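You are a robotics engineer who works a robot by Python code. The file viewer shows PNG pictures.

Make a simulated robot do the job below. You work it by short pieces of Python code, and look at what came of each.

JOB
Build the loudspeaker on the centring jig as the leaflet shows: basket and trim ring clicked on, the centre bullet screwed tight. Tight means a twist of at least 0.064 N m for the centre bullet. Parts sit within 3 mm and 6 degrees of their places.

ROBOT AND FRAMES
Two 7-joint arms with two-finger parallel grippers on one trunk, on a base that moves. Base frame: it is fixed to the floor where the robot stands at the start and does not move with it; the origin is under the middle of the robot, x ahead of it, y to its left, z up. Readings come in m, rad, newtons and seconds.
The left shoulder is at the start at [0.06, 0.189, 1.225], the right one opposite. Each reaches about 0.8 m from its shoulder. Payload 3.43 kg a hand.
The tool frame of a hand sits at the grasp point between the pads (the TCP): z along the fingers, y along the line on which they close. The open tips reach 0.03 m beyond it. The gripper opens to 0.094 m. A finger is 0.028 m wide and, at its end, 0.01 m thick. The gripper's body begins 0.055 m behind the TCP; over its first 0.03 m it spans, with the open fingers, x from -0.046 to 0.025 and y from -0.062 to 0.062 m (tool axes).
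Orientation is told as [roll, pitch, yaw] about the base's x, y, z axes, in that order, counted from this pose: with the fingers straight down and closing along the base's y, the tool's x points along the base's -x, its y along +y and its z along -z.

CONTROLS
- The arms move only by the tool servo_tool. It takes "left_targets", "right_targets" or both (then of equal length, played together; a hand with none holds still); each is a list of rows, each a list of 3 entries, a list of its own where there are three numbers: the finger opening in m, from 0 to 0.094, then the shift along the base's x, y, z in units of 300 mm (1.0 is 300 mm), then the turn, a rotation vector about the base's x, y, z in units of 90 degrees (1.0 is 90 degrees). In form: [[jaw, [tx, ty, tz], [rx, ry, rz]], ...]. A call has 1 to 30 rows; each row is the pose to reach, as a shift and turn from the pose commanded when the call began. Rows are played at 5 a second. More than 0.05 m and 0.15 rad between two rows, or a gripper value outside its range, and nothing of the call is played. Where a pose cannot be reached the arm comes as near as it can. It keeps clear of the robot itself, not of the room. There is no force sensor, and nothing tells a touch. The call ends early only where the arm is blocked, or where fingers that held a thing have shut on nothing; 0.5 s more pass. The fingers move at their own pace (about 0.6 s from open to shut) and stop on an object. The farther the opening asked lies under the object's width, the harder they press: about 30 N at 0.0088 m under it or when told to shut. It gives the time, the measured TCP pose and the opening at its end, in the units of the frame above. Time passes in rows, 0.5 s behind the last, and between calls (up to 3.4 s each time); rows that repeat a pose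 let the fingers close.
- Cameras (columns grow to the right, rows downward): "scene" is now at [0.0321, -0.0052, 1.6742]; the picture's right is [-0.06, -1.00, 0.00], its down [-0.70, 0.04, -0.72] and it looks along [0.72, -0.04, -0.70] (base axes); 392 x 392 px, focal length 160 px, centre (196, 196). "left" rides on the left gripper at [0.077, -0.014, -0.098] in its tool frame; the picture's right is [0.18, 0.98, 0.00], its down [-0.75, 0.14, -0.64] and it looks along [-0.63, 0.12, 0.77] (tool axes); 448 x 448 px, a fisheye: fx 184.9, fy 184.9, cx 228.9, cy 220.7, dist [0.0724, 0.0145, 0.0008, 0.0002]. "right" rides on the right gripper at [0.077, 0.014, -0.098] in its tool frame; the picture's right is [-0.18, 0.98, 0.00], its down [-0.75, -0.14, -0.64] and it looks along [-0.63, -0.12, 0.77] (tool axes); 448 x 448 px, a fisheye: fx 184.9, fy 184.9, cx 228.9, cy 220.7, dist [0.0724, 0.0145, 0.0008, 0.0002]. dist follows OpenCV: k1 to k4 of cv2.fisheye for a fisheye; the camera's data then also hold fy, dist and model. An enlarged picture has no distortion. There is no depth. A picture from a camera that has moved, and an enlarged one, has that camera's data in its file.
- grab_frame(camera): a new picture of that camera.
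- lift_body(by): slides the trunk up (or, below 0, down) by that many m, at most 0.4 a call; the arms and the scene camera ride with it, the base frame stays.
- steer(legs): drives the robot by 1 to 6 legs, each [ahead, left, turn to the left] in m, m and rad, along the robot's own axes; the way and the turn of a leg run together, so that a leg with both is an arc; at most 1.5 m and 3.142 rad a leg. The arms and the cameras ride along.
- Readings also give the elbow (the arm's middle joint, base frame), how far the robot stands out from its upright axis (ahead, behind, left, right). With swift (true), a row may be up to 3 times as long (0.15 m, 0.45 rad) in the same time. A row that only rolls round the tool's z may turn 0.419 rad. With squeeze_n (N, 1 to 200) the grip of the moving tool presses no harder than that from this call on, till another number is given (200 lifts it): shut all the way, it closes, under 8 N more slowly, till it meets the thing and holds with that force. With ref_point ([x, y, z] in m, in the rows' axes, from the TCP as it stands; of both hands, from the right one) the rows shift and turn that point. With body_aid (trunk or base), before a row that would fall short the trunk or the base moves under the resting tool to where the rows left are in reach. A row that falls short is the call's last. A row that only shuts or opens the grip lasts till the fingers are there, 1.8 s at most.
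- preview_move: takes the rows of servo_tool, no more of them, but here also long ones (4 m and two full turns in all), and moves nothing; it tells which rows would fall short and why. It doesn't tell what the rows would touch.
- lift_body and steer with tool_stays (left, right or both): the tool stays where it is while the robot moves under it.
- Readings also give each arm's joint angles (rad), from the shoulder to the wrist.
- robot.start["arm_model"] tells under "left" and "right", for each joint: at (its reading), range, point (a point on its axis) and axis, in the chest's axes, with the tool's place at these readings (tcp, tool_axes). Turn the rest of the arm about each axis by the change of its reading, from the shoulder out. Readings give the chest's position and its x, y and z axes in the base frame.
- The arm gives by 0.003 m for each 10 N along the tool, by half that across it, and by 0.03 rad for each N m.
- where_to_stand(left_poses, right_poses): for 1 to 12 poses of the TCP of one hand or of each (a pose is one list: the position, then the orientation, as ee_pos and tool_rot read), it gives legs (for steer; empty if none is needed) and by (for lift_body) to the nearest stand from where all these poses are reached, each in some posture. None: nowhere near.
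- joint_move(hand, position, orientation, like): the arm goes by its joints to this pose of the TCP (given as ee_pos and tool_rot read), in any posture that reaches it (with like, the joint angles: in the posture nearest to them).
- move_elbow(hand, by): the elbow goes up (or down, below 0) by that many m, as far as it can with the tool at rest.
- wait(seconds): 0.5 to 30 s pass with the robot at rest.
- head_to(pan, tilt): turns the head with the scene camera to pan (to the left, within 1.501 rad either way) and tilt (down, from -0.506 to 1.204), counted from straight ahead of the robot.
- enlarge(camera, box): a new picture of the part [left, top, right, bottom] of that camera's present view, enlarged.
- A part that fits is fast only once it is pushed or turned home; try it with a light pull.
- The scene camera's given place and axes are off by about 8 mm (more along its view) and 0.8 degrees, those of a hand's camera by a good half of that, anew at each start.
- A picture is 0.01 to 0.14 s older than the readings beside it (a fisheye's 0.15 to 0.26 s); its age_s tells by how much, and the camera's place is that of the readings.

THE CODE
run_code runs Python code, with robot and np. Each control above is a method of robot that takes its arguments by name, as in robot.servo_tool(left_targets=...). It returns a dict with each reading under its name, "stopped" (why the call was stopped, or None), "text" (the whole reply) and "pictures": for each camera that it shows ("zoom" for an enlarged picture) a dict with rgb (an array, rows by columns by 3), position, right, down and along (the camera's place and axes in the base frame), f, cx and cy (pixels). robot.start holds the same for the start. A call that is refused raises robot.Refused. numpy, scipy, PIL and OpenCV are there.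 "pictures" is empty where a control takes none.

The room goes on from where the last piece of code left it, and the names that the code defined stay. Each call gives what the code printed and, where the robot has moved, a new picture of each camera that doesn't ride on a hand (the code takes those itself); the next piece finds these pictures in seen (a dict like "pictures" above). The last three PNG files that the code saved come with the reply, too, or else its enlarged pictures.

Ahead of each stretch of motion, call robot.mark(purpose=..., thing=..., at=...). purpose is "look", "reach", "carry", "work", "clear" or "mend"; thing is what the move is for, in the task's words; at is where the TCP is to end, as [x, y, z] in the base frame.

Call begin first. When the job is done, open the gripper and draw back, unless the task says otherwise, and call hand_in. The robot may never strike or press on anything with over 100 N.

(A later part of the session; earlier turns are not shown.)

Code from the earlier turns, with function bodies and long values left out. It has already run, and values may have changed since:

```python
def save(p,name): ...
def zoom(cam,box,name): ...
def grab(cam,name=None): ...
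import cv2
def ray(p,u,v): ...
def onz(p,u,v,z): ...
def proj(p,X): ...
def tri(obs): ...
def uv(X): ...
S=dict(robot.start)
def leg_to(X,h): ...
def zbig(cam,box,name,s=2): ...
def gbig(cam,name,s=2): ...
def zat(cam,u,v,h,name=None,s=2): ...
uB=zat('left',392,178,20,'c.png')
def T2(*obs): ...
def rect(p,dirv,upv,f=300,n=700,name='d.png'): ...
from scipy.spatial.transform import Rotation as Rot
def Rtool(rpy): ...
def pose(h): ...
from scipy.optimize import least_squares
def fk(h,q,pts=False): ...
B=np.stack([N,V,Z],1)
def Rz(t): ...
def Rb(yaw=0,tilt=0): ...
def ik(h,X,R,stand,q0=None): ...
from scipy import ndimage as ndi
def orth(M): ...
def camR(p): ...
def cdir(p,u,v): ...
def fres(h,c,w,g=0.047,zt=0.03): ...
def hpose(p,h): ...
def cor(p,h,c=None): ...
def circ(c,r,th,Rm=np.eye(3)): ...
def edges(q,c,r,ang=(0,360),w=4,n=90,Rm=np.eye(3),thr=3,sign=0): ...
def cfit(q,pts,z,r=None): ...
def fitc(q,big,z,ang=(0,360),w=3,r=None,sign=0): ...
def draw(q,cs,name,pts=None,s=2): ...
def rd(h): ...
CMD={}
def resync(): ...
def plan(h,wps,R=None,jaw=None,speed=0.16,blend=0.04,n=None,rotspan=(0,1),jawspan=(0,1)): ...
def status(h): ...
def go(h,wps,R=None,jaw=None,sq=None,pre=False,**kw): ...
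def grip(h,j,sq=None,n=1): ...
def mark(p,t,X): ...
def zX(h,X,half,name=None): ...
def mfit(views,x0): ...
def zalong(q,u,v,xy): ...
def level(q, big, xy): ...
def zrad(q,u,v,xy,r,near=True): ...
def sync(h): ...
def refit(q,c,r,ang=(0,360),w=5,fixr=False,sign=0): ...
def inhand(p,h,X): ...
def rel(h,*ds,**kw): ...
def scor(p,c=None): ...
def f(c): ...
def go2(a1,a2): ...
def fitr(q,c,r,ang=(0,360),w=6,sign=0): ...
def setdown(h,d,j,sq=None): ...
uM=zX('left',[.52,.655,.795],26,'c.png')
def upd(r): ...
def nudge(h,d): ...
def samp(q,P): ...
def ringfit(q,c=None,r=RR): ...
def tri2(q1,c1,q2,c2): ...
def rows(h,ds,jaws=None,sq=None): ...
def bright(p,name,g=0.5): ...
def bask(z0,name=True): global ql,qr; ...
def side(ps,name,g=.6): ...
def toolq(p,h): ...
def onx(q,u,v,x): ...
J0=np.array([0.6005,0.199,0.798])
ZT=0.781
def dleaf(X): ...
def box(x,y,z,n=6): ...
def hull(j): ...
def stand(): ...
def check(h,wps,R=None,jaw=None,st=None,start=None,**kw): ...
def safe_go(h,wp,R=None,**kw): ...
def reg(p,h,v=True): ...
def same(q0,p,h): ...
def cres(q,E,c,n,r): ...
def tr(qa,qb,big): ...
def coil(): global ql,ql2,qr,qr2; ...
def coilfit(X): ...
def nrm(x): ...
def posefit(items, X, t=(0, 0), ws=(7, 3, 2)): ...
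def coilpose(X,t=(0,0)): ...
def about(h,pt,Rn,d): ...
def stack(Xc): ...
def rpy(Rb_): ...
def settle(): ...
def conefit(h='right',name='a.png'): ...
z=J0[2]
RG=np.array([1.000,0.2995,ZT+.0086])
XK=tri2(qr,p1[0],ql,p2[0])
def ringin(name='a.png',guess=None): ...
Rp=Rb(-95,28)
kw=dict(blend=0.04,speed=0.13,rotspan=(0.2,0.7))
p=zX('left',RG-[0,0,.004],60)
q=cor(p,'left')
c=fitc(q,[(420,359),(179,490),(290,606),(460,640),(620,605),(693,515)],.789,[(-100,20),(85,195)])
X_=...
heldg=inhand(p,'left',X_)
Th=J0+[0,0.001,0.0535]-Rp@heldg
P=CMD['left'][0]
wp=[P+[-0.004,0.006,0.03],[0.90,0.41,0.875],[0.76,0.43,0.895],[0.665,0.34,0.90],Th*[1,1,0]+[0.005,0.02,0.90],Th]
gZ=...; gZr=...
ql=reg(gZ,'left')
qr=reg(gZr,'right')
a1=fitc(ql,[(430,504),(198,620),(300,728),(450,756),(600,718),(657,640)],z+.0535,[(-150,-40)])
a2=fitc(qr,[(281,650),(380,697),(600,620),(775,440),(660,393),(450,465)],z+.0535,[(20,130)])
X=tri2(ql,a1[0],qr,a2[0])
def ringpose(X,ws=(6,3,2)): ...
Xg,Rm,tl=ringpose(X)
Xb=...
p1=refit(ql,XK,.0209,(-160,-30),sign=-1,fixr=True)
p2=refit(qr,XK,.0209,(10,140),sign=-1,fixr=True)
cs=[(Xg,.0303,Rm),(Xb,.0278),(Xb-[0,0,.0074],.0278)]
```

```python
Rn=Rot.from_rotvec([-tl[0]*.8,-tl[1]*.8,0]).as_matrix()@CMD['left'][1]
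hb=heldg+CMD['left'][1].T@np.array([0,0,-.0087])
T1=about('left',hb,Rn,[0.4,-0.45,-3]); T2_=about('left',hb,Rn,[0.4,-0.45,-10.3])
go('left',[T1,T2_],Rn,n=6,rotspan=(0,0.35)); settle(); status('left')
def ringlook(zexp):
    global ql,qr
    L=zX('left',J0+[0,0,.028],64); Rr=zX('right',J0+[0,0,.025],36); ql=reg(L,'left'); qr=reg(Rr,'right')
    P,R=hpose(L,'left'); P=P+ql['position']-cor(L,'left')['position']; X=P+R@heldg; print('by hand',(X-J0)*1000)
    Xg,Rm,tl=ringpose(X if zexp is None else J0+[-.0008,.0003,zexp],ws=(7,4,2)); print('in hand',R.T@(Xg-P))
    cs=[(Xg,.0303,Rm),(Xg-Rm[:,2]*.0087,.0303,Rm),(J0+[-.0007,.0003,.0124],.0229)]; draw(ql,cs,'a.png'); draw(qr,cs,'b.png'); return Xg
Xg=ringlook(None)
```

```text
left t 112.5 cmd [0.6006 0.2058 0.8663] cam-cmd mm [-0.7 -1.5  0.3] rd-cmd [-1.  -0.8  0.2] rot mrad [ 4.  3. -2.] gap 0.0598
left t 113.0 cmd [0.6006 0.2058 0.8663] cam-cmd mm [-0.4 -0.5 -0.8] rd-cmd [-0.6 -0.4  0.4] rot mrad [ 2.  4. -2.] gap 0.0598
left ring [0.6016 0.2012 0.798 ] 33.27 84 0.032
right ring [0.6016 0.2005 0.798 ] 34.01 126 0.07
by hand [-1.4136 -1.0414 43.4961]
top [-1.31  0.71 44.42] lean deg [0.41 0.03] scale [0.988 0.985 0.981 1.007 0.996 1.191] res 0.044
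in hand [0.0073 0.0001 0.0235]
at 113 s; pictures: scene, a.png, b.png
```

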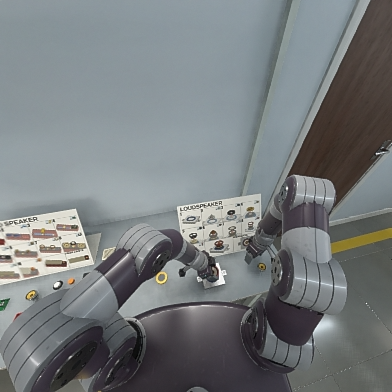

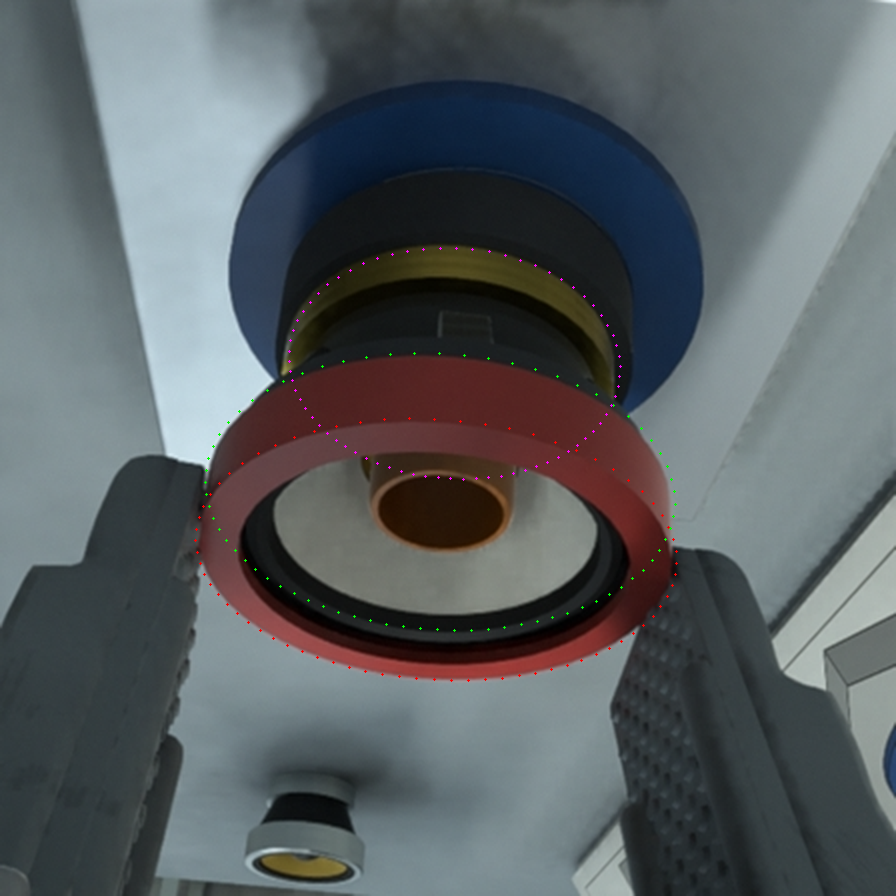

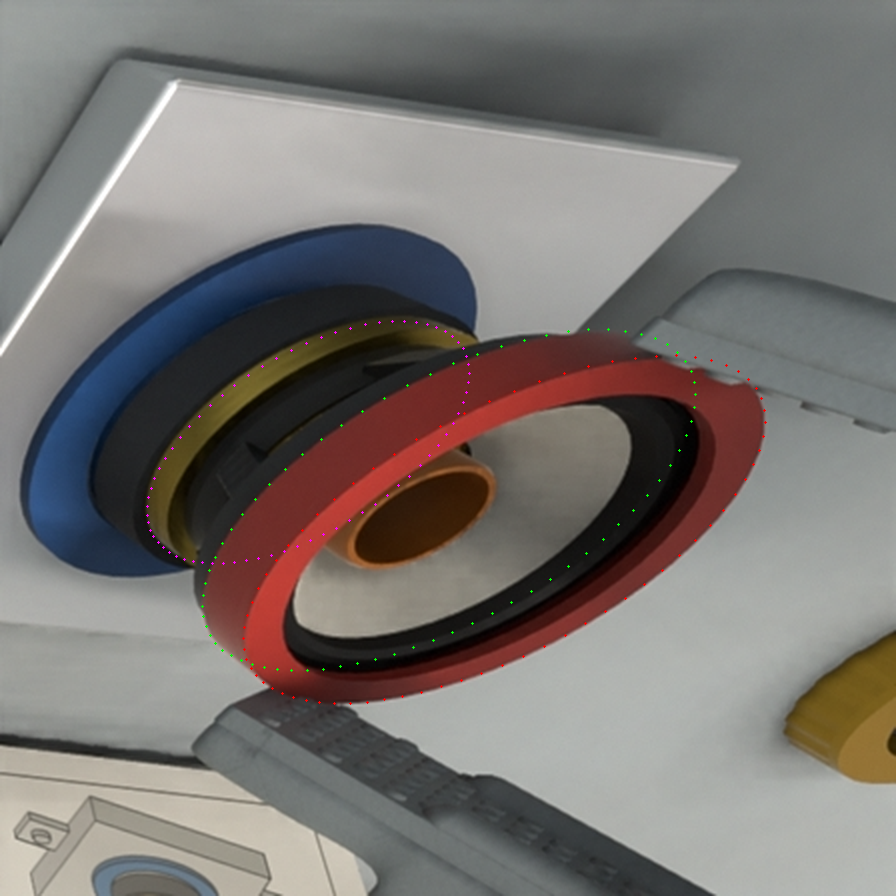

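```python
mark('work','trim ring',CMD['left'][0]-[0,0,.003])
rows('left',[[0.1,0,-1.5],[0.2,0,-3.3],[0.3,0,-5.2],[0.3,0,-7]],sq=45); settle(); status('left')
Xg=ringlook(.0425)
```

```text
left t 113.9 cmd [0.6009 0.2058 0.8593] cam-cmd mm [-1.4 -1.5  5.5] rd-cmd [-0.7 -0.2  5.4] rot mrad [-0.  5. -1.] gap 0.0595
left t 114.4 cmd [0.6009 0.2058 0.8593] cam-cmd mm [-1.4 -1.5  5.5] rd-cmd [-0.6 -0.2  5.4] rot mrad [-1.  5. -0.] gap 0.0595
left ring [0.6002 0.199  0.798 ] 33.68 88 0.03
right ring [0.6009 0.201  0.798 ] 33.85 126 0.058
by hand [-0.7493 -0.9637 41.7549]
top [-0.73  0.16 42.3 ] lean deg [0.35 0.04] scale [0.993 0.99  0.988 1.    0.992 0.987] res 0.032
in hand [0.0069 0.     0.0241]
at 114 s; pictures: scene, a.png, b.png
```

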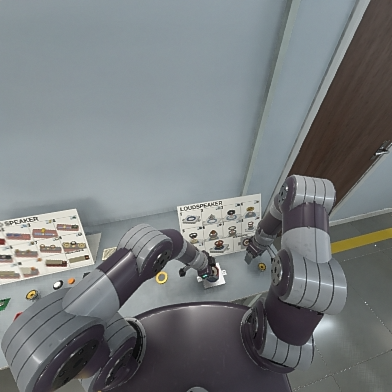

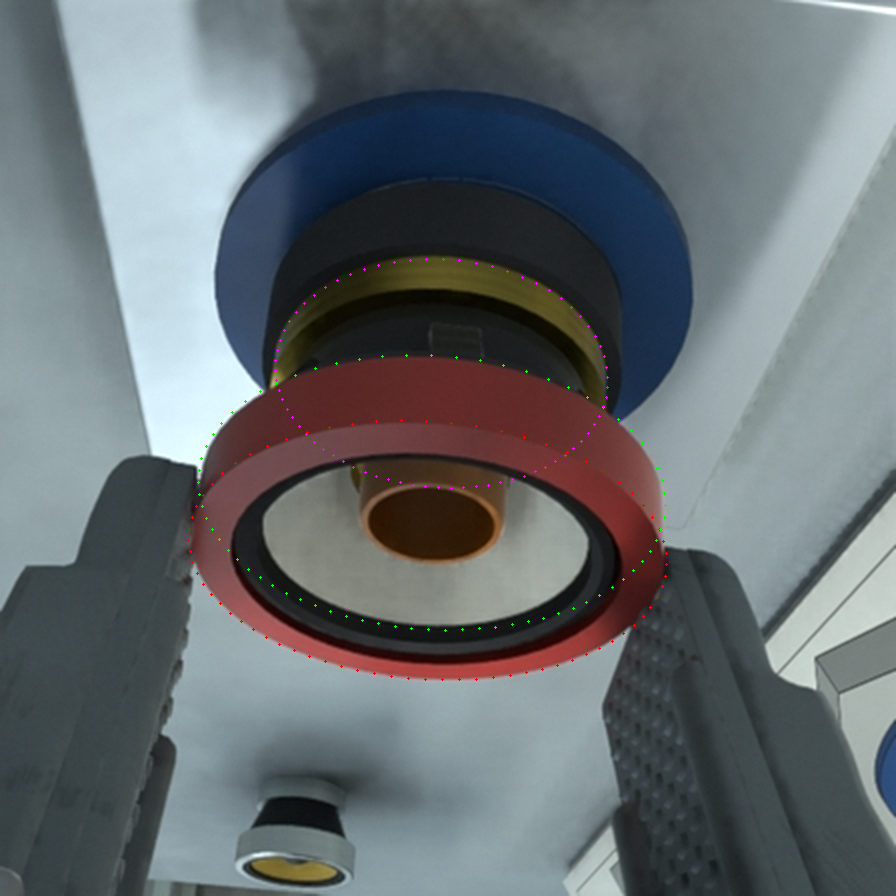

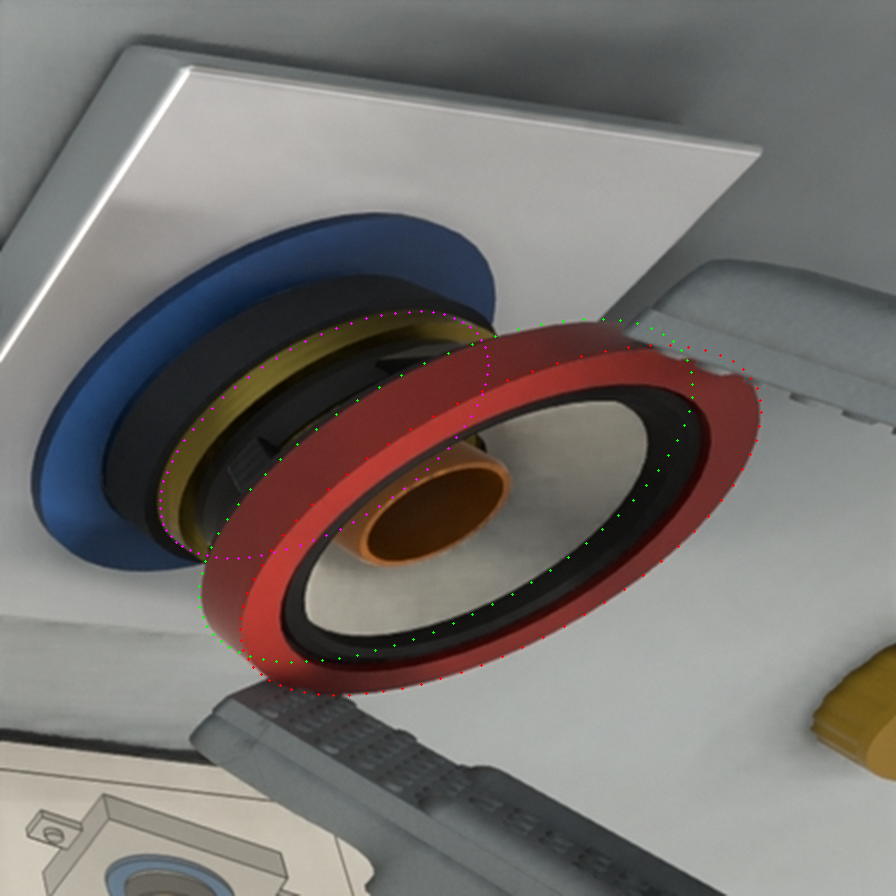

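```python
rows('left',[[0,0,3],[0,-0.2,6],[0,-0.4,8.6]]); settle(); status('left')
Xg=ringlook(.0438)
```

```text
left t 115.5 cmd [0.6009 0.2054 0.8679] cam-cmd mm [-0.6 -1.5  1.1] rd-cmd [ 1.2 -0.7  0.5] rot mrad [2. 5. 1.] gap 0.0595
left t 116.0 cmd [0.6009 0.2054 0.8679] cam-cmd mm [-0.7 -1.4  1. ] rd-cmd [ 1.1 -0.6  0.5] rot mrad [2. 5. 1.] gap 0.0595
left ring [0.6002 0.1999 0.798 ] 33.68 92 0.031
right ring [0.6014 0.2003 0.798 ] 34.03 125 0.07
by hand [ 0.0202 -2.0384 45.8031]
top [-1.33  2.13 45.98] lean deg [-1.79  2.33] scale [0.878 1.013 0.987 0.995 1.122 1.162] res 0.146
in hand [ 0.0097 -0.0016  0.0231]
at 116 s; pictures: scene, a.png, b.png
```

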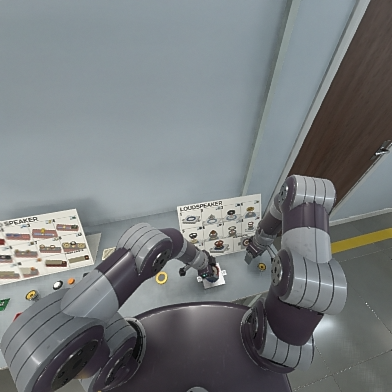

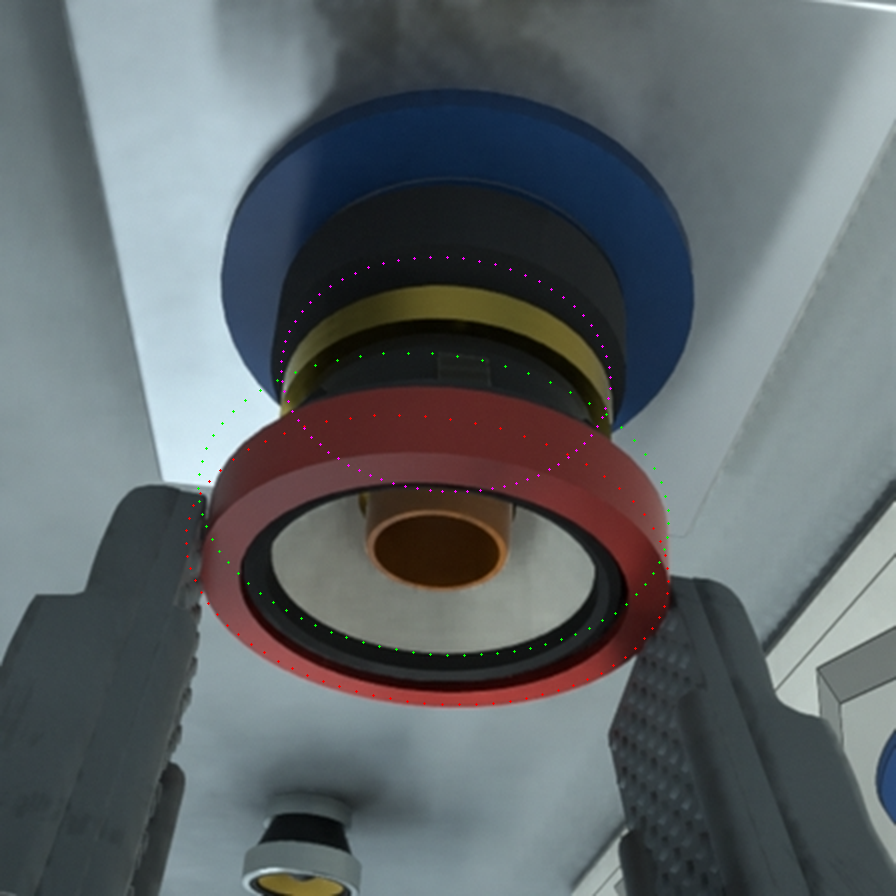

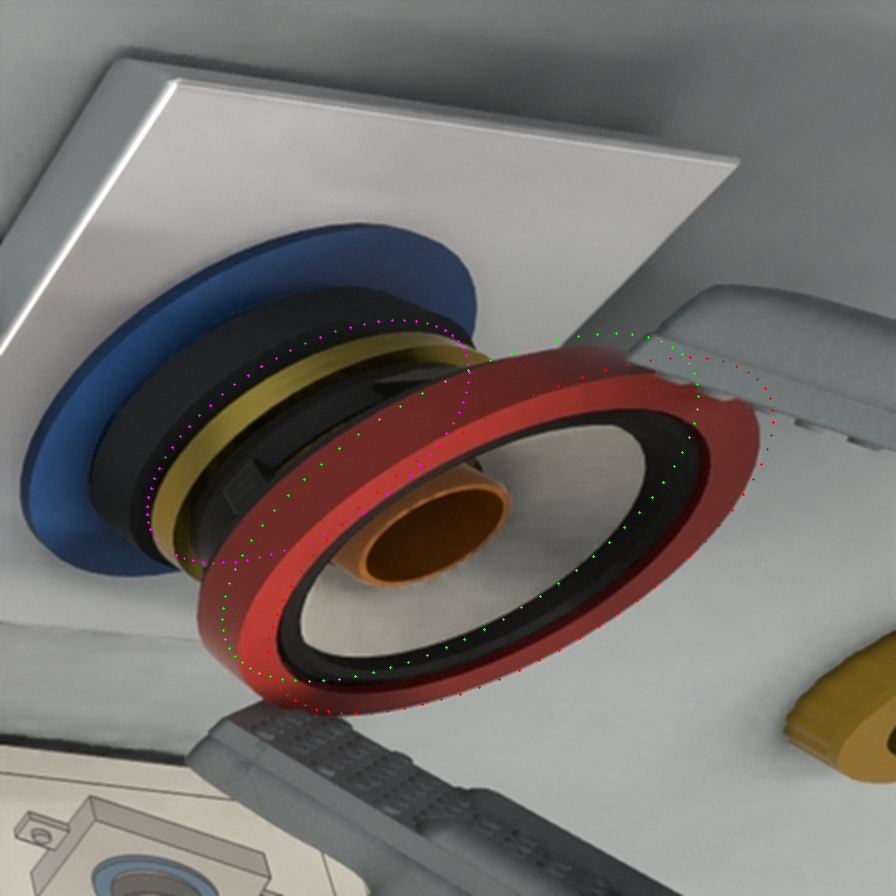

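```python
Xg,Rm,tl=ringpose(J0+np.array([0.05,-0.9,46.3])/1000,ws=(4,3,2)); print('plate bottom',(Xg-Rm[:,2]*.03-J0)*1000)
cs=[(Xg,.0303,Rm),(Xg-Rm[:,2]*.0087,.0303,Rm),(Xg-Rm[:,2]*.0299,.0229,Rm)]; draw(ql,cs,'a.png'); draw(qr,cs,'b.png')
```

```text
top [ 0.09 -0.86 46.4 ] lean deg [ 0.38 -0.1 ] scale [0.992 0.989 0.987 1.002 0.997 0.99 ] res 0.038
plate bottom [-0.112 -0.81  16.405]
at 116 s; pictures: a.png, b.png
```

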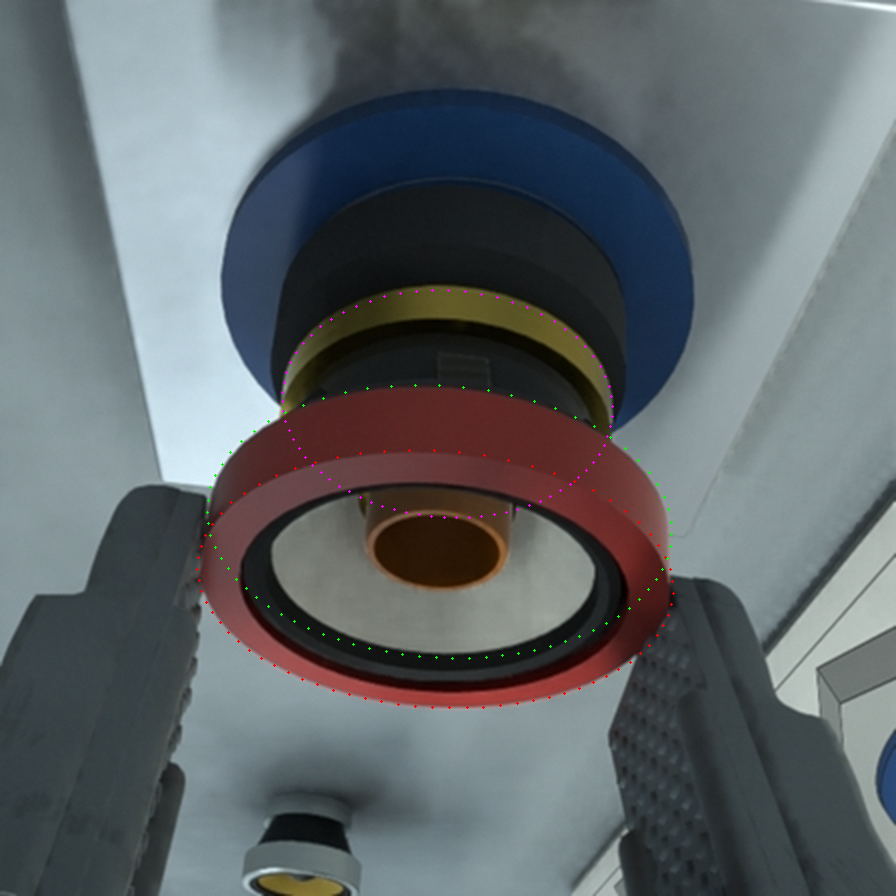

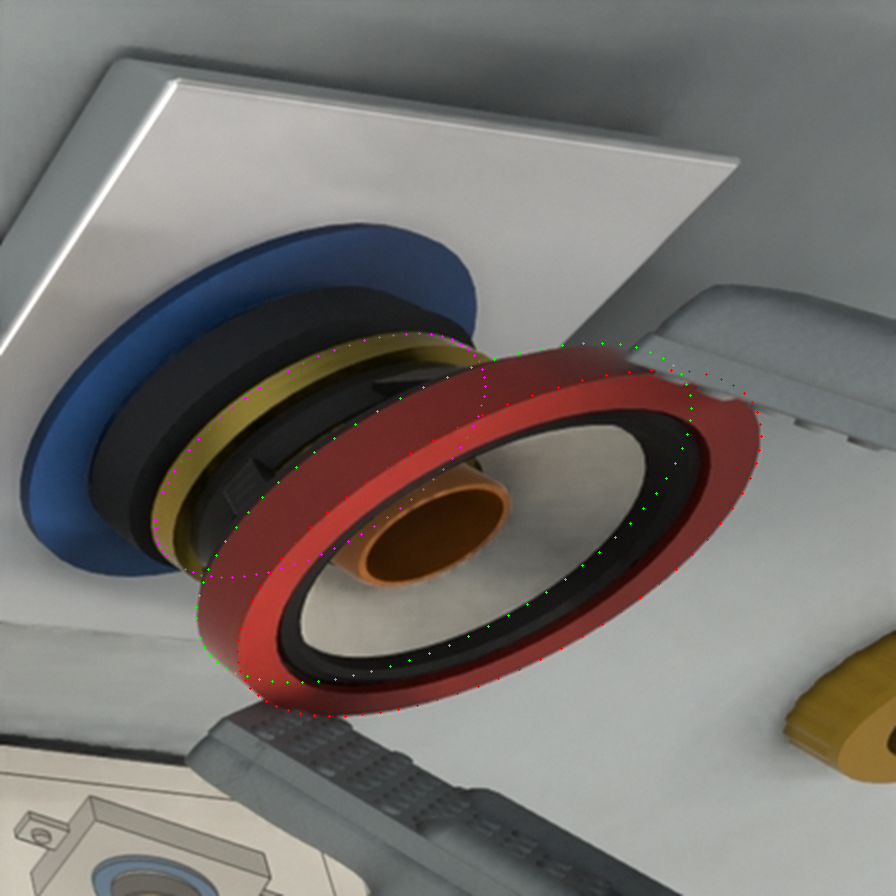

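```python
rows('left',[[-0.35,0.8,-0.5],[-0.35,0.85,-2],[-0.35,0.85,-3.6],[-0.35,0.85,-4.8]]); settle(); status('left')
Xg=ringlook(.0424)
q=cor(uM,'left'); u1=fitc(q,[(170,410),(125,460),(96,540),(118,573)],ZT,(200,340),sign=0); print('bullet foot',u1[:3])
q2=cor(uB,'left'); u2=fitc(q2,[(345,398),(290,415),(251,465),(258,482)],ZT,(200,340)); print(u2[:3], zalong(q2,540,530,u2[0]),zalong(q,480,262,u1[0]), zalong(q,380,360,u1[0]))
```

```text
left t 117.0 cmd [0.6006 0.2062 0.8631] cam-cmd mm [ 0.1 -1.3  2.6] rd-cmd [-0.5 -0.2  0.6] rot mrad [ 3.  4. -1.] gap 0.0595
left t 117.5 cmd [0.6006 0.2062 0.8631] cam-cmd mm [ 0.  -1.4  2.5] rd-cmd [-0.5 -0.3  0.6] rot mrad [ 3.  4. -1.] gap 0.0595
left ring [0.6019 0.1988 0.798 ] 33.86 86 0.026
right ring [0.6014 0.2002 0.798 ] 34.02 126 0.077
by hand [-1.2565 -0.5244 42.1176]
top [-1.19  0.39 42.55] lean deg [ 0.32 -0.14] scale [0.992 0.992 0.989 1.    0.994 0.987] res 0.03
in hand [0.0068 0.0001 0.0243]
bullet foot (array([0.5149, 0.6486, 0.781 ]), np.float64(0.007476979637676869), 0.09559245506882921)
(array([0.5156, 0.6463, 0.781 ]), np.float64(0.006947312998030861), 0.1311068063798858) [0.5124 0.6468 0.8198] [0.5113 0.6482 0.8206] [0.5144 0.6485 0.812 ]
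at 118 s; pictures: scene, a.png, b.png
```

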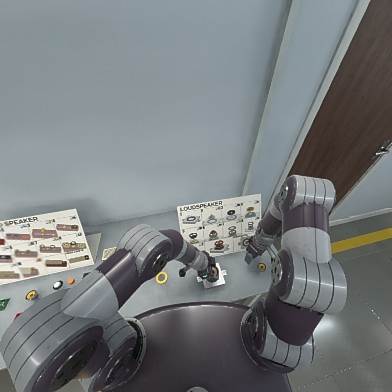

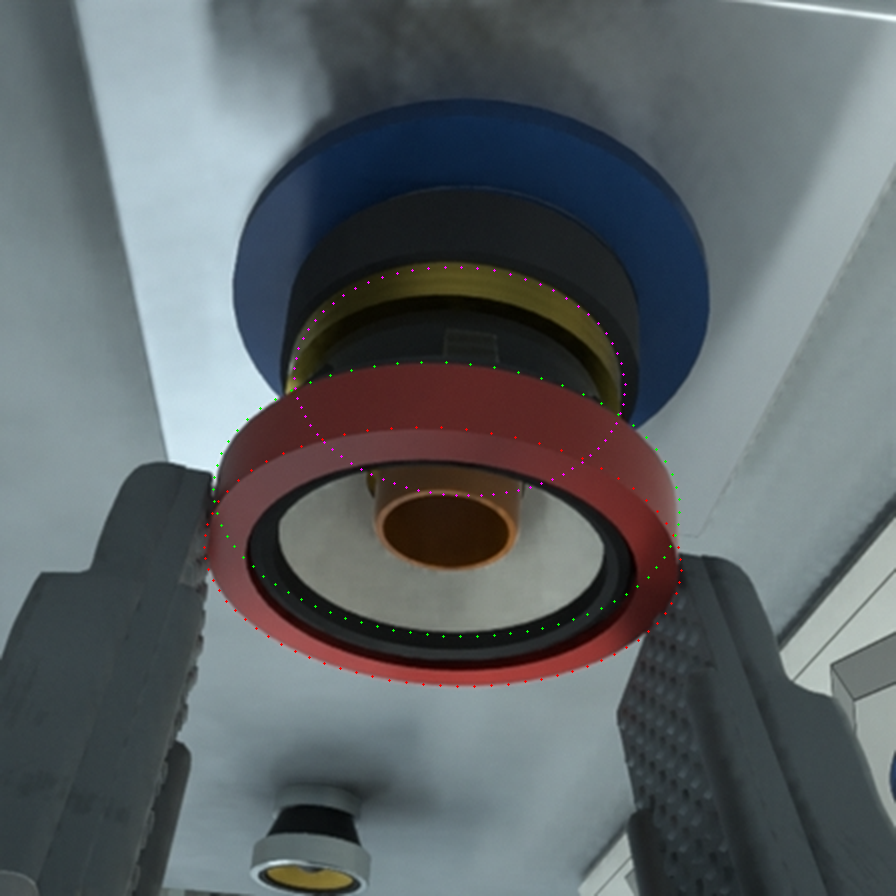

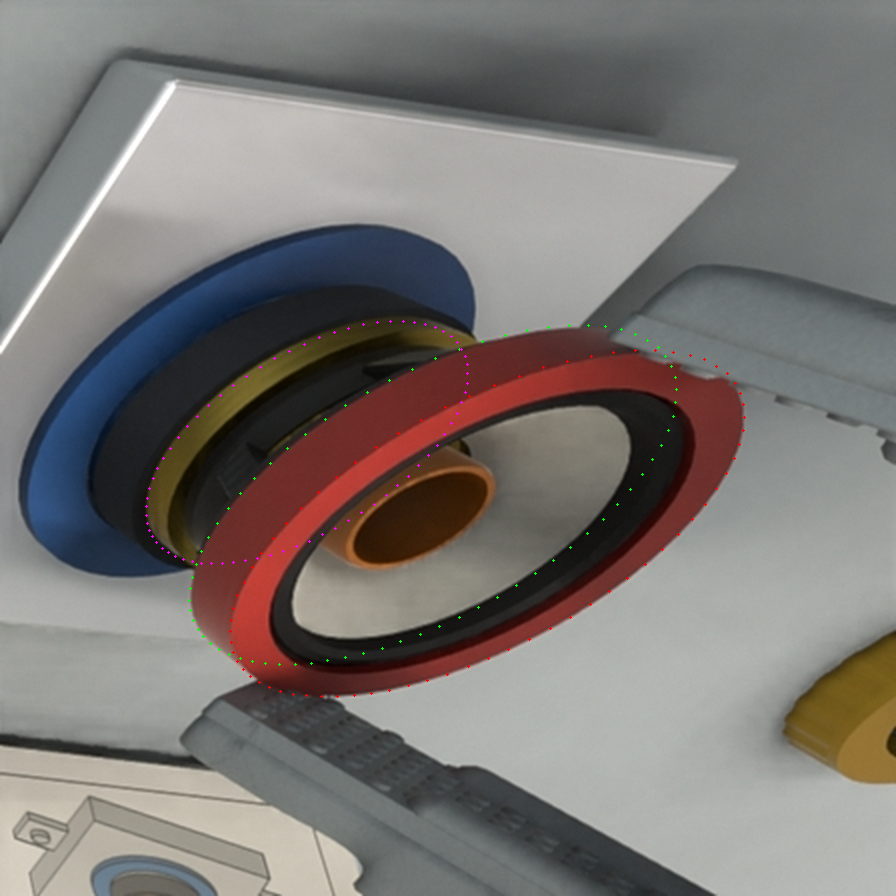

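```python
BU=np.array([0.5138,0.6478,ZT])
mark('clear','trim ring',[0.70,0.50,0.90])
setdown('left',[0.3,-0.1,0],0.07)
P=CMD['left'][0]
for yaw in (100,130,-110,-130):
    rr=[]; P0,R0_=CMD['left']
    for X,Rr in [(P+[0,0,.04],R0_),([0.68,0.40,0.90],Rb(-50,0)),([0.68,0.55,0.9],Rb((yaw-50)/2,0)),([0.6,0.67,0.89],Rb(yaw,0)),(BU+[0,0,.09],Rb(yaw)),(BU+[0,0,.056],Rb(yaw))]:
        rr.append([0.04,[float(x) for x in B@(np.array(X)-P0)/.3],[float(x) for x in B@Rot.from_matrix(Rr@R0_.T).as_rotvec()/(np.pi/2)]])
    print(yaw,robot.preview_move(left_targets=rr)['text'])
```

```text
left t 118.2 cmd [0.6009 0.2061 0.8631] cam-cmd mm [-1.4 -1.2  1.1] rd-cmd [-0.5  0.4 -0.4] rot mrad [ 2.  3. -1.] gap 0.0703
100 left hand would fall short: row 4, 5, 6 (row 4: joint 2, 7 at its end (1 is at the shoulder); short by 0.066 m and 2.234 rad; another posture of the arm reaches the last pose; with body_aid the robot looks for a place from which the rows are in reach)
130 left hand would fall short: row 4, 5, 6 (row 4: joint 2, 7 at its end (1 is at the shoulder); short by 0.054 m and 1.728 rad; another posture of the arm reaches the last pose; with body_aid the robot looks for a place from which the rows are in reach)
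-110 every row is in reach
-130 every row is in reach
at 118 s; pictures: scene
```

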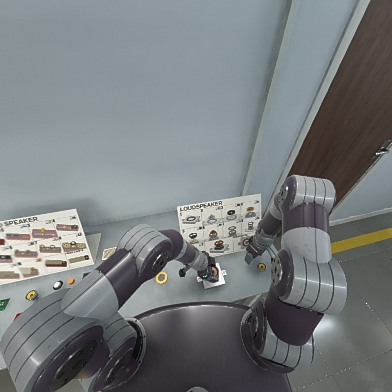

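```python
P=CMD['left'][0]
wp=[P+[0,0,.04],[0.665,0.40,0.905],[0.645,0.57,0.90],BU+[0.01,0,.115],BU+[0,0,.082]]
kw=dict(jaw=0.036,jawspan=(.15,.7),blend=0.04,speed=0.15,rotspan=(0.08,0.5))
mark('reach','centre bullet',BU+[0,0,.056])
if safe_go('left',wp,Rb(-102),**kw):
    settle(); status('left'); print(S['left_joint angles'])
    uN=zX('left',BU+[0,0,.02],32,'a.png'); sp=zX('right',J0+[0,0,.025],36,'b.png')
```

```text
rows 20 hand-leaf 0.051 arm-leaf 0.114 hand umax 0.737 arm umax 0.713 ikerr 0.0000
every row is in reach
left t 122.7 cmd [0.5138 0.6478 0.863 ] cam-cmd mm [-1.6 -1.9 -0.5] rd-cmd [-0.5  1.9 -0.8] rot mrad [1. 2. 2.] gap 0.0364
left t 123.2 cmd [0.5138 0.6478 0.863 ] cam-cmd mm [-1.4 -1.8 -0.4] rd-cmd [-0.4  2.  -0.8] rot mrad [2. 2. 2.] gap 0.0364
[1.047, 0.215, 0.845, 2.293, -0.003, -0.211, -2.653]
at 123 s; pictures: scene, a.png, b.png
```

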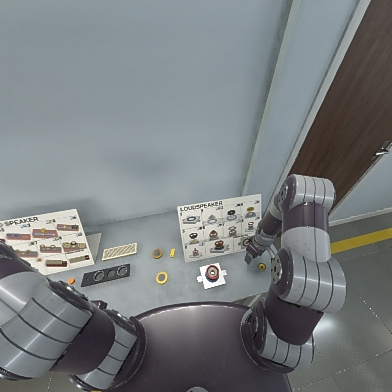

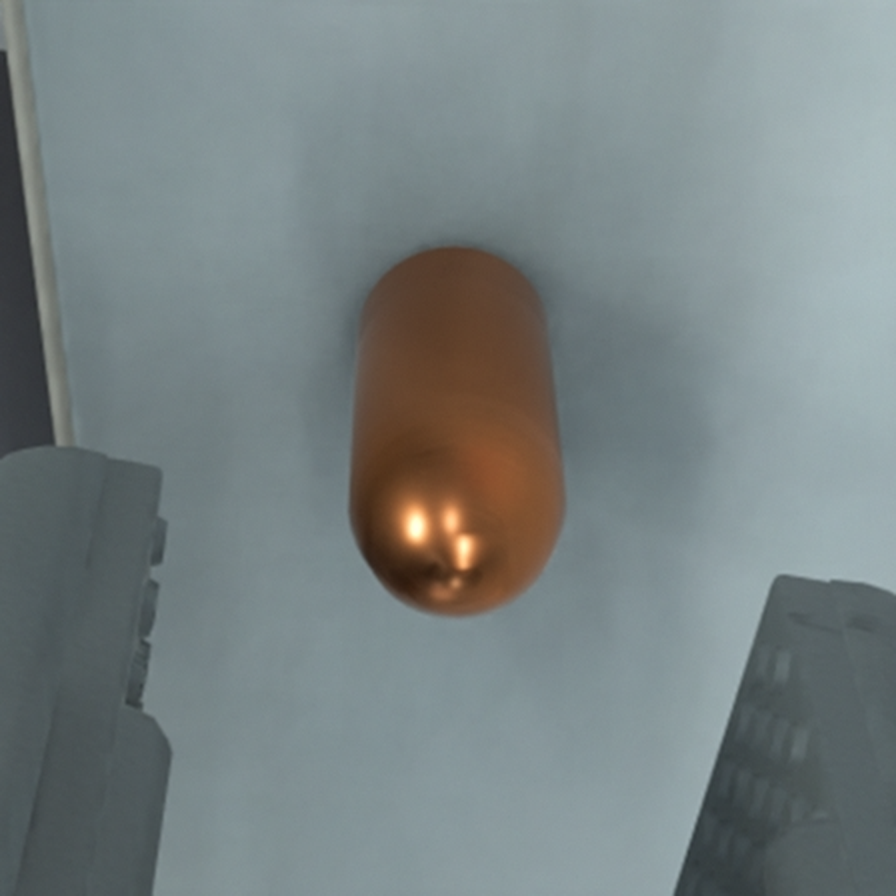

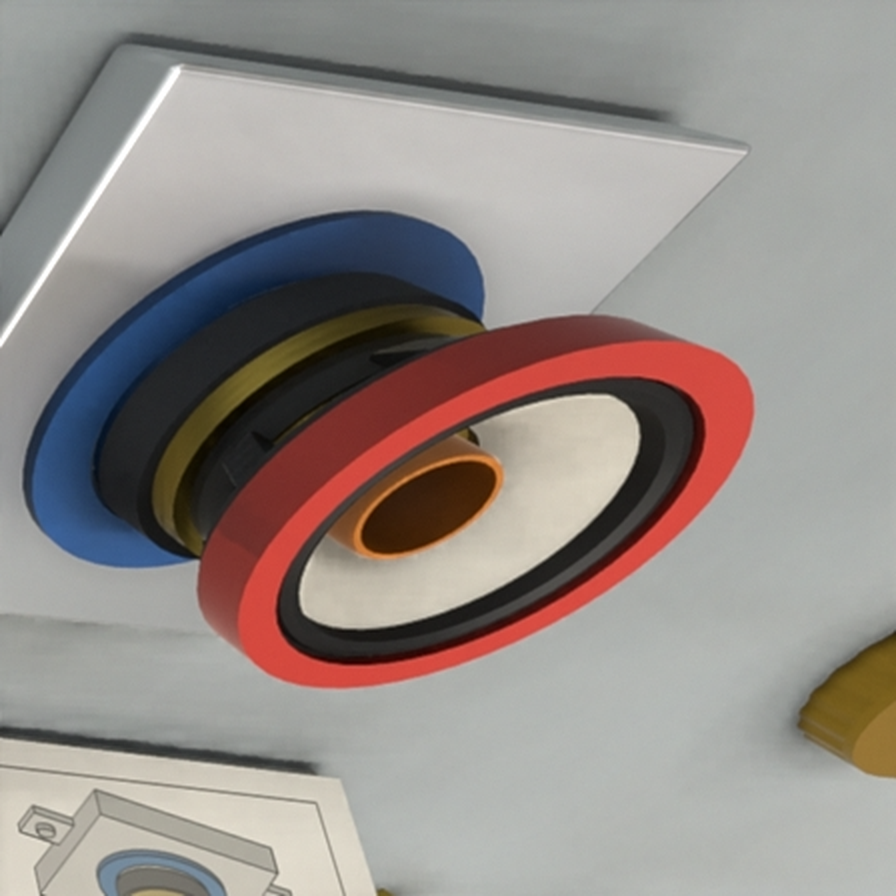

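```python
from scipy.spatial import ConvexHull
def contour(p,thr=0):
    im=ndi.gaussian_filter(p['rgb'].astype(float),(.6,.6,0)); g=ndi.zoom(im[...,0]-im[...,2],4,order=1,grid_mode=True,mode='nearest'); m=g>thr; lab,n=ndi.label(m); m=ndi.binary_fill_holes(lab==(np.argmax(np.bincount(lab.ravel())[1:])+1))
    cn=max(cv2.findContours(m.astype(np.uint8),cv2.RETR_EXTERNAL,cv2.CHAIN_APPROX_NONE)[0],key=len)[:,0]; return (cn[::max(1,len(cn)//150)]+.5)/4
TH=np.linspace(0,2*np.pi,48,endpoint=False)
def sil(q,c,prof,Rm=np.eye(3)): return proj(q,np.vstack([circ(c+Rm[:,2]*h,r,TH,Rm) for r,h in prof]))
def sres(q,E,c,prof,Rm=np.eye(3)):
    eq=ConvexHull(sil(q,c,prof,Rm)).equations; return (E@eq[:,:2].T+eq[:,2]).max(1)
views=[(cor(p,'left'),contour(p,12)) for p in (uM,uB,uN)]
def mk(x): return np.array([(x[0],0),(x[0],x[1]),(x[2],x[3]),(x[4],x[5]),(0.8,x[6])])/1000
def f(x): return np.concatenate([sres(q,E,BU+np.r_[x[7+2*i:9+2*i],0]/1000,mk(x)) for i,(q,E) in enumerate(views)])
s=least_squares(f,[7.6,29,6,35,3.5,39,41,0,0,0,0,0,0],diff_step=None,loss='soft_l1'); print(s.x.round(2),np.abs(s.fun).mean()); PROF=mk(s.x)
Xu=BU+np.r_[s.x[11:13],0]/1000; print(Xu,inhand(uN,'left',Xu))
draw(views[0][0],[(BU+np.r_[s.x[7:9]/1000,h],r) for r,h in PROF],'a.png'); draw(views[2][0],[(Xu+[0,0,h],r) for r,h in PROF],'b.png')
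```

```text
[ 7.58 28.99  6.76 32.33  4.85 35.72 39.12  0.81  1.38  1.58  0.02  0.39
  0.91] 0.4039926552287193
[0.5142 0.6487 0.781 ] [0.0029 0.0014 0.0816]
at 123 s; pictures: a.png, b.png
```

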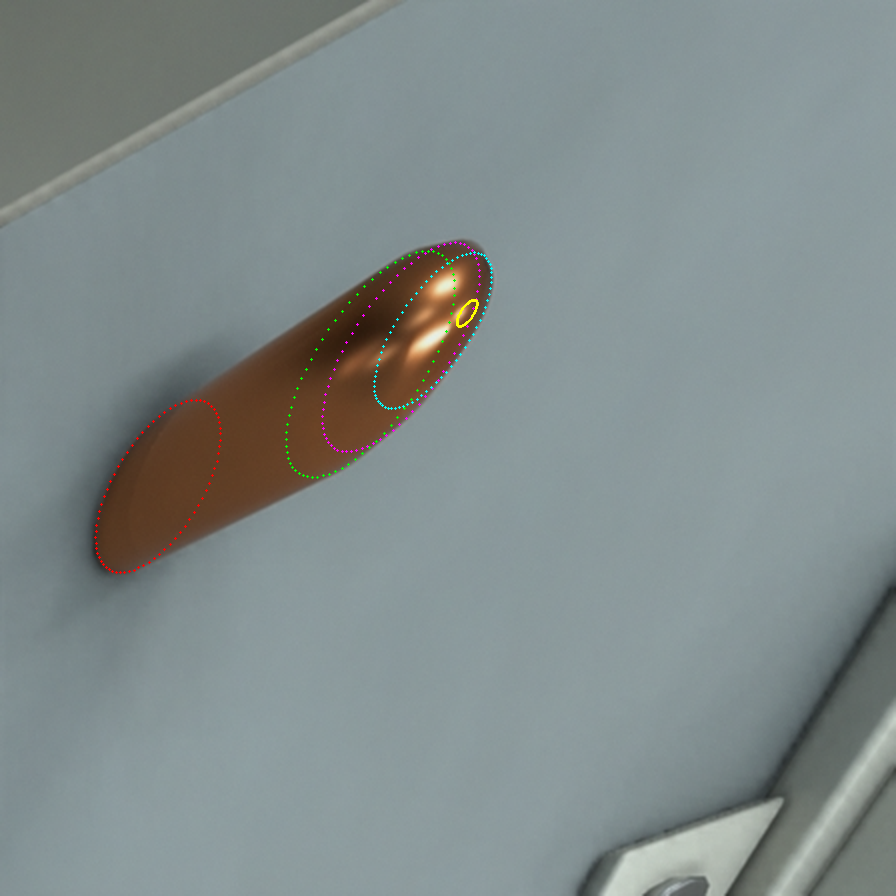

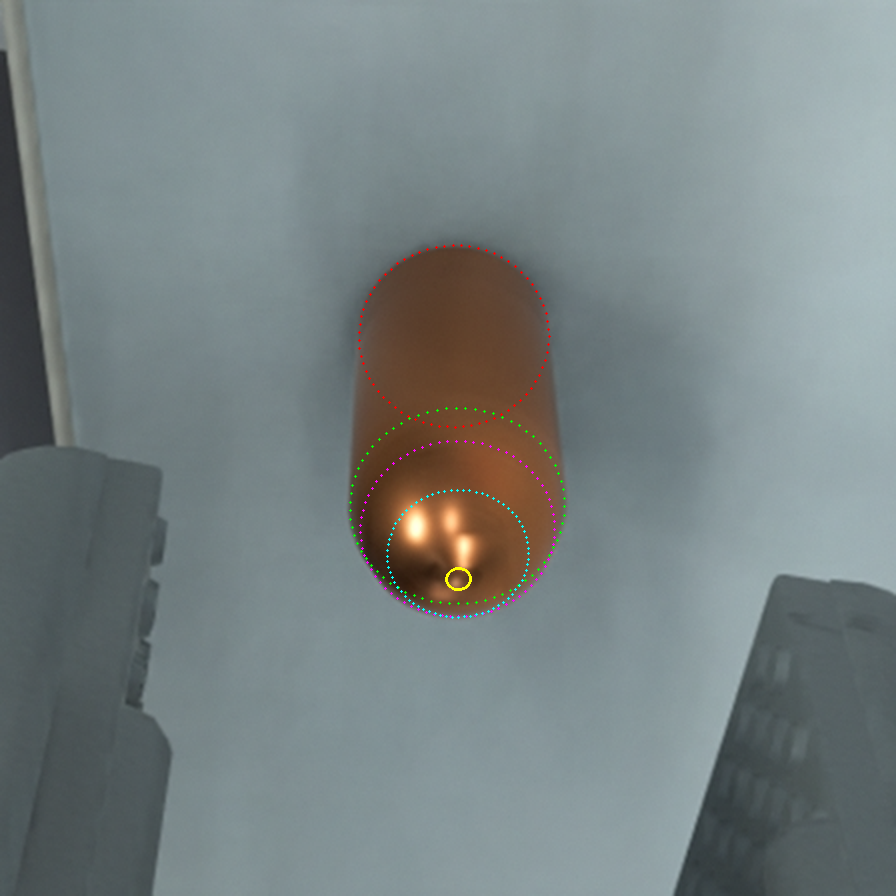

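```python
def bullfit(name='a.png',guess=(0,0,.0545),zfix=None):
    P,R=hpose(grab('left'),'left'); p=zX('left',P+R@np.array([0,0,.036]),36); q=cor(p,'left'); E=contour(p,12); c0=P+R@np.array(guess)
    s=least_squares(lambda x:sres(q,E,c0+x/1000,PROF),np.zeros(3),loss='cauchy',f_scale=.5); X=c0+s.x/1000
    o=q['position']; X2=o+(X-o)*(ZT-o[2])/(X[2]-o[2])
    print('free',inhand(p,'left',X)*1000,'on table',inhand(p,'left',X2)*1000,np.median(np.abs(s.fun))); draw(q,[(X+[0,0,h],r) for r,h in PROF[:2]],name); return inhand(p,'left',X),inhand(p,'left',X2)
d=CMD['left'][1]@np.array([2.9,1.4,27.1])
rel('left',d*[1,1,.4],d,jaw=0.026,n=5); settle(); status('left'); h1,h2=bullfit()
```

```text
left t 124.4 cmd [0.5158 0.6503 0.8359] cam-cmd mm [-1.  -0.2  0. ] rd-cmd [-1.   0.2  0.8] rot mrad [-1.  5. -1.] gap 0.0262
left t 124.9 cmd [0.5158 0.6503 0.8359] cam-cmd mm [-0.9 -0.1  0.4] rd-cmd [-0.9  0.4  1.1] rot mrad [-1.  4. -1.] gap 0.0262
free [-0.1142 -0.7208 55.6246] on table [ 0.0746 -0.7561 55.2577] 0.2439468274128842
at 125 s; pictures: scene, a.png
```

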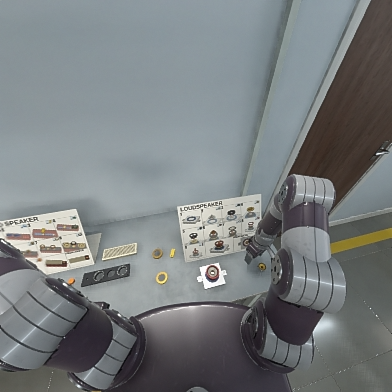

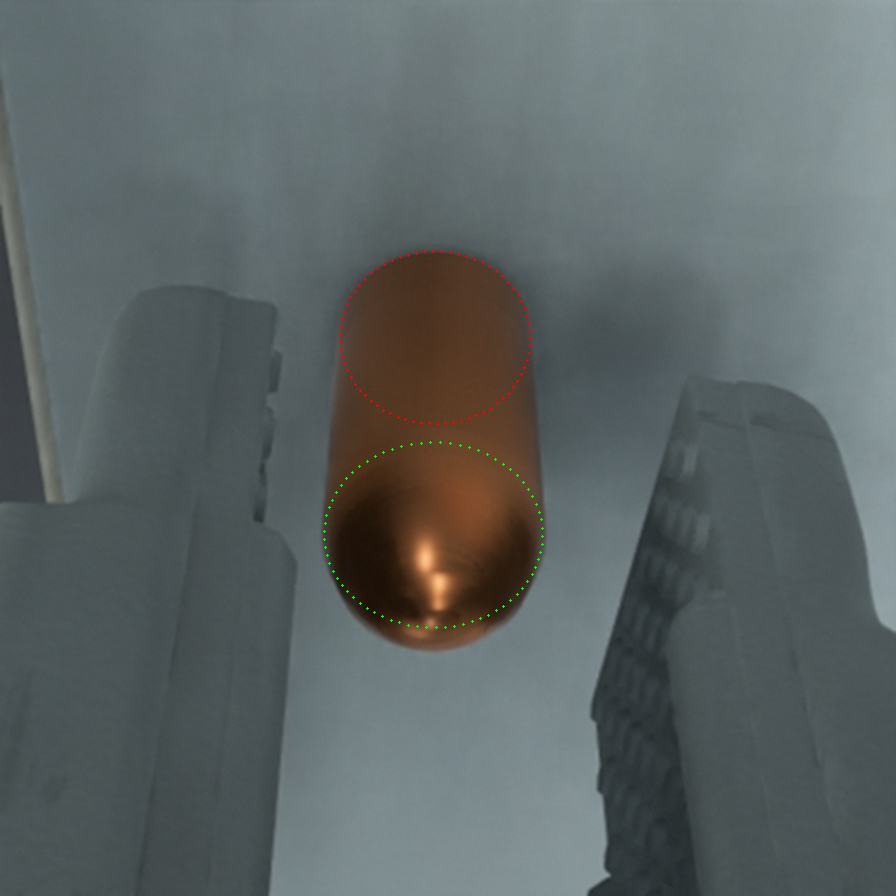

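```python
d=CMD['left'][1]@np.array([0,-0.6,1.2])
rows('left',[d,d],jaws=[.026,0.0],sq=15); settle(); h1,h2=bullfit()
heldu=(h1+h2)/2
P=CMD['left'][0]; Th=J0+[0,0.0005,0.039+heldu[2]]
wp=[P+[0,0,.045],[0.655,0.58,0.90],[0.675,0.42,0.915],Th*[1,1,0]+[0.01,0.05,0.92],Th*[1,1,0]+[0,0,0.915],Th]
rl,el,_=plan('left',wp,n=30,blend=0.035)
for k,r_ in enumerate(rl): r_[2]=[0,0,float(np.clip((k+1-4)/25,0,1)*202/90)]
rr,er,_=plan('right',[CMD['right'][0]+[0,-0.03,0]],n=30)
print(robot.preview_move(left_targets=rl,right_targets=rr)['text'])
print(min(dleaf(P+B.T@np.array(t)*.3+hull(.02)@(Rz(rv[2]*np.pi/2)@CMD['left'][1]).T).min() for j,t,rv in rl))
```

```text
left t 126.4 cmd [0.5152 0.6505 0.8347] cam-cmd mm [-1.1 -0.7  1.4] rd-cmd [ 0.1 -0.1  0.7] rot mrad [-5. -2.  2.] gap 0.0143
free [-2.1901  0.4573 56.016 ] on table [-1.0541  0.2347 53.8574] 1.8238859763588948
every row is in reach
0.06578381029863155
at 127 s; pictures: scene, a.png
```

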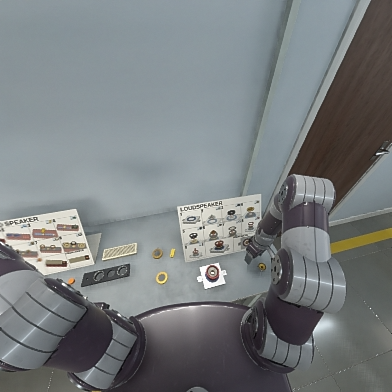

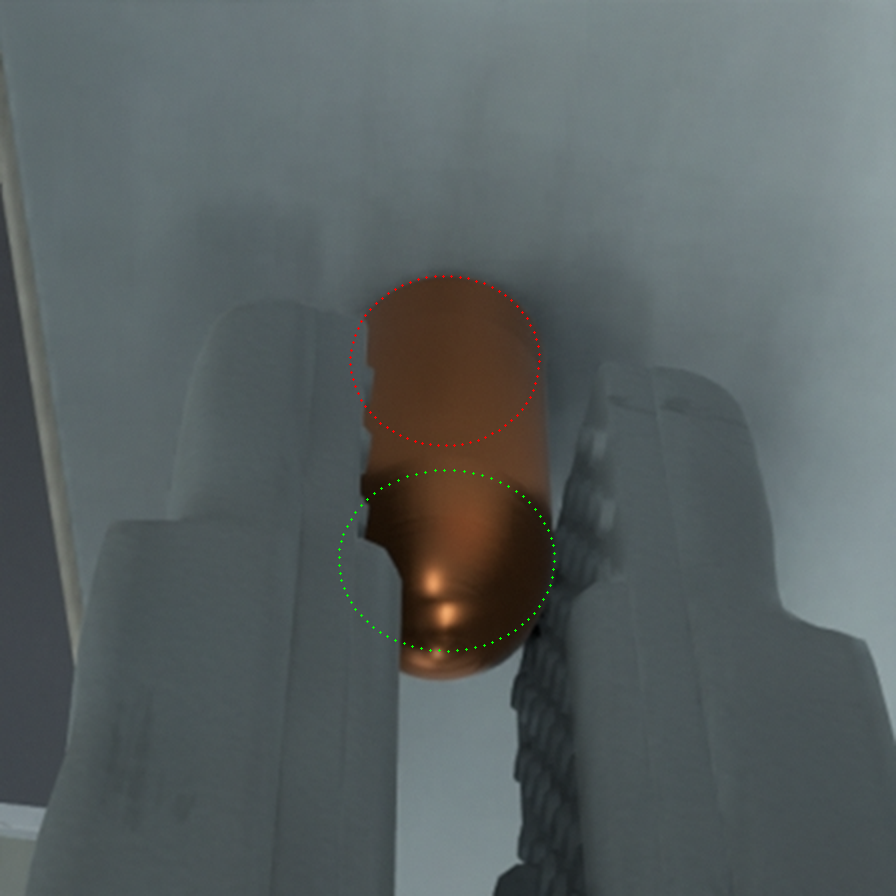

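```python
mark('carry','centre bullet',Th-[0,0,.018])
upd(robot.servo_tool(left_targets=rl,right_targets=rr)); CMD['left']=(el[0],Rb(100)); CMD['right']=er
settle(); status('left'); print(S['text'])
uP=zX('left',J0+[0,0,.025],52,'a.png'); uPr=zX('right',J0+[0,0,.03],40,'b.png')
```

```text
left t 134.3 cmd [0.6005 0.1995 0.8919] cam-cmd mm [ 0.1 -1.7  1.7] rd-cmd [-0.8 -1.1  0.5] rot mrad [ 2.  3. -1.] gap 0.0143
time: 134.3
left_ee_pos: [0.5897, -0.2263, 0.8924]
left_tool_rot: [0.001, -0.002, 1.059]
left_finger_gap: 0.0143
left_joint angles: [-0.859, 0.56, 0.412, 1.761, 0.002, 0.408, 2.773]
left_elbow: [0.6079, -0.085, 1.3324]
right_ee_pos: [0.4539, -0.4109, 0.882]
right_tool_rot: [0.004, 0.001, -0.375]
right_finger_gap: 0.0657
right_joint angles: [0.414, 0.422, 0.569, 1.888, 0.002, 0.262, -0.895]
right_elbow: [0.4251, -0.3106, 1.3411]
trunk travel left (down, up): [-0.711, 0.279]
robot x, y, heading: [0.4617, 0.0671, -0.854]
stands out: [0.405, 0.26, 0.28, 0.373]
chest position: [0.4617, 0.0653, 1.1385]
chest axes: [[0.6558, -0.755, -0.0013], [0.755, 0.6558, 0.0013], [-0.0002, -0.0018, 1.0]]
head pan, tilt: [-0.061, 0.77]
at 134 s; pictures: scene, a.png, b.png
```

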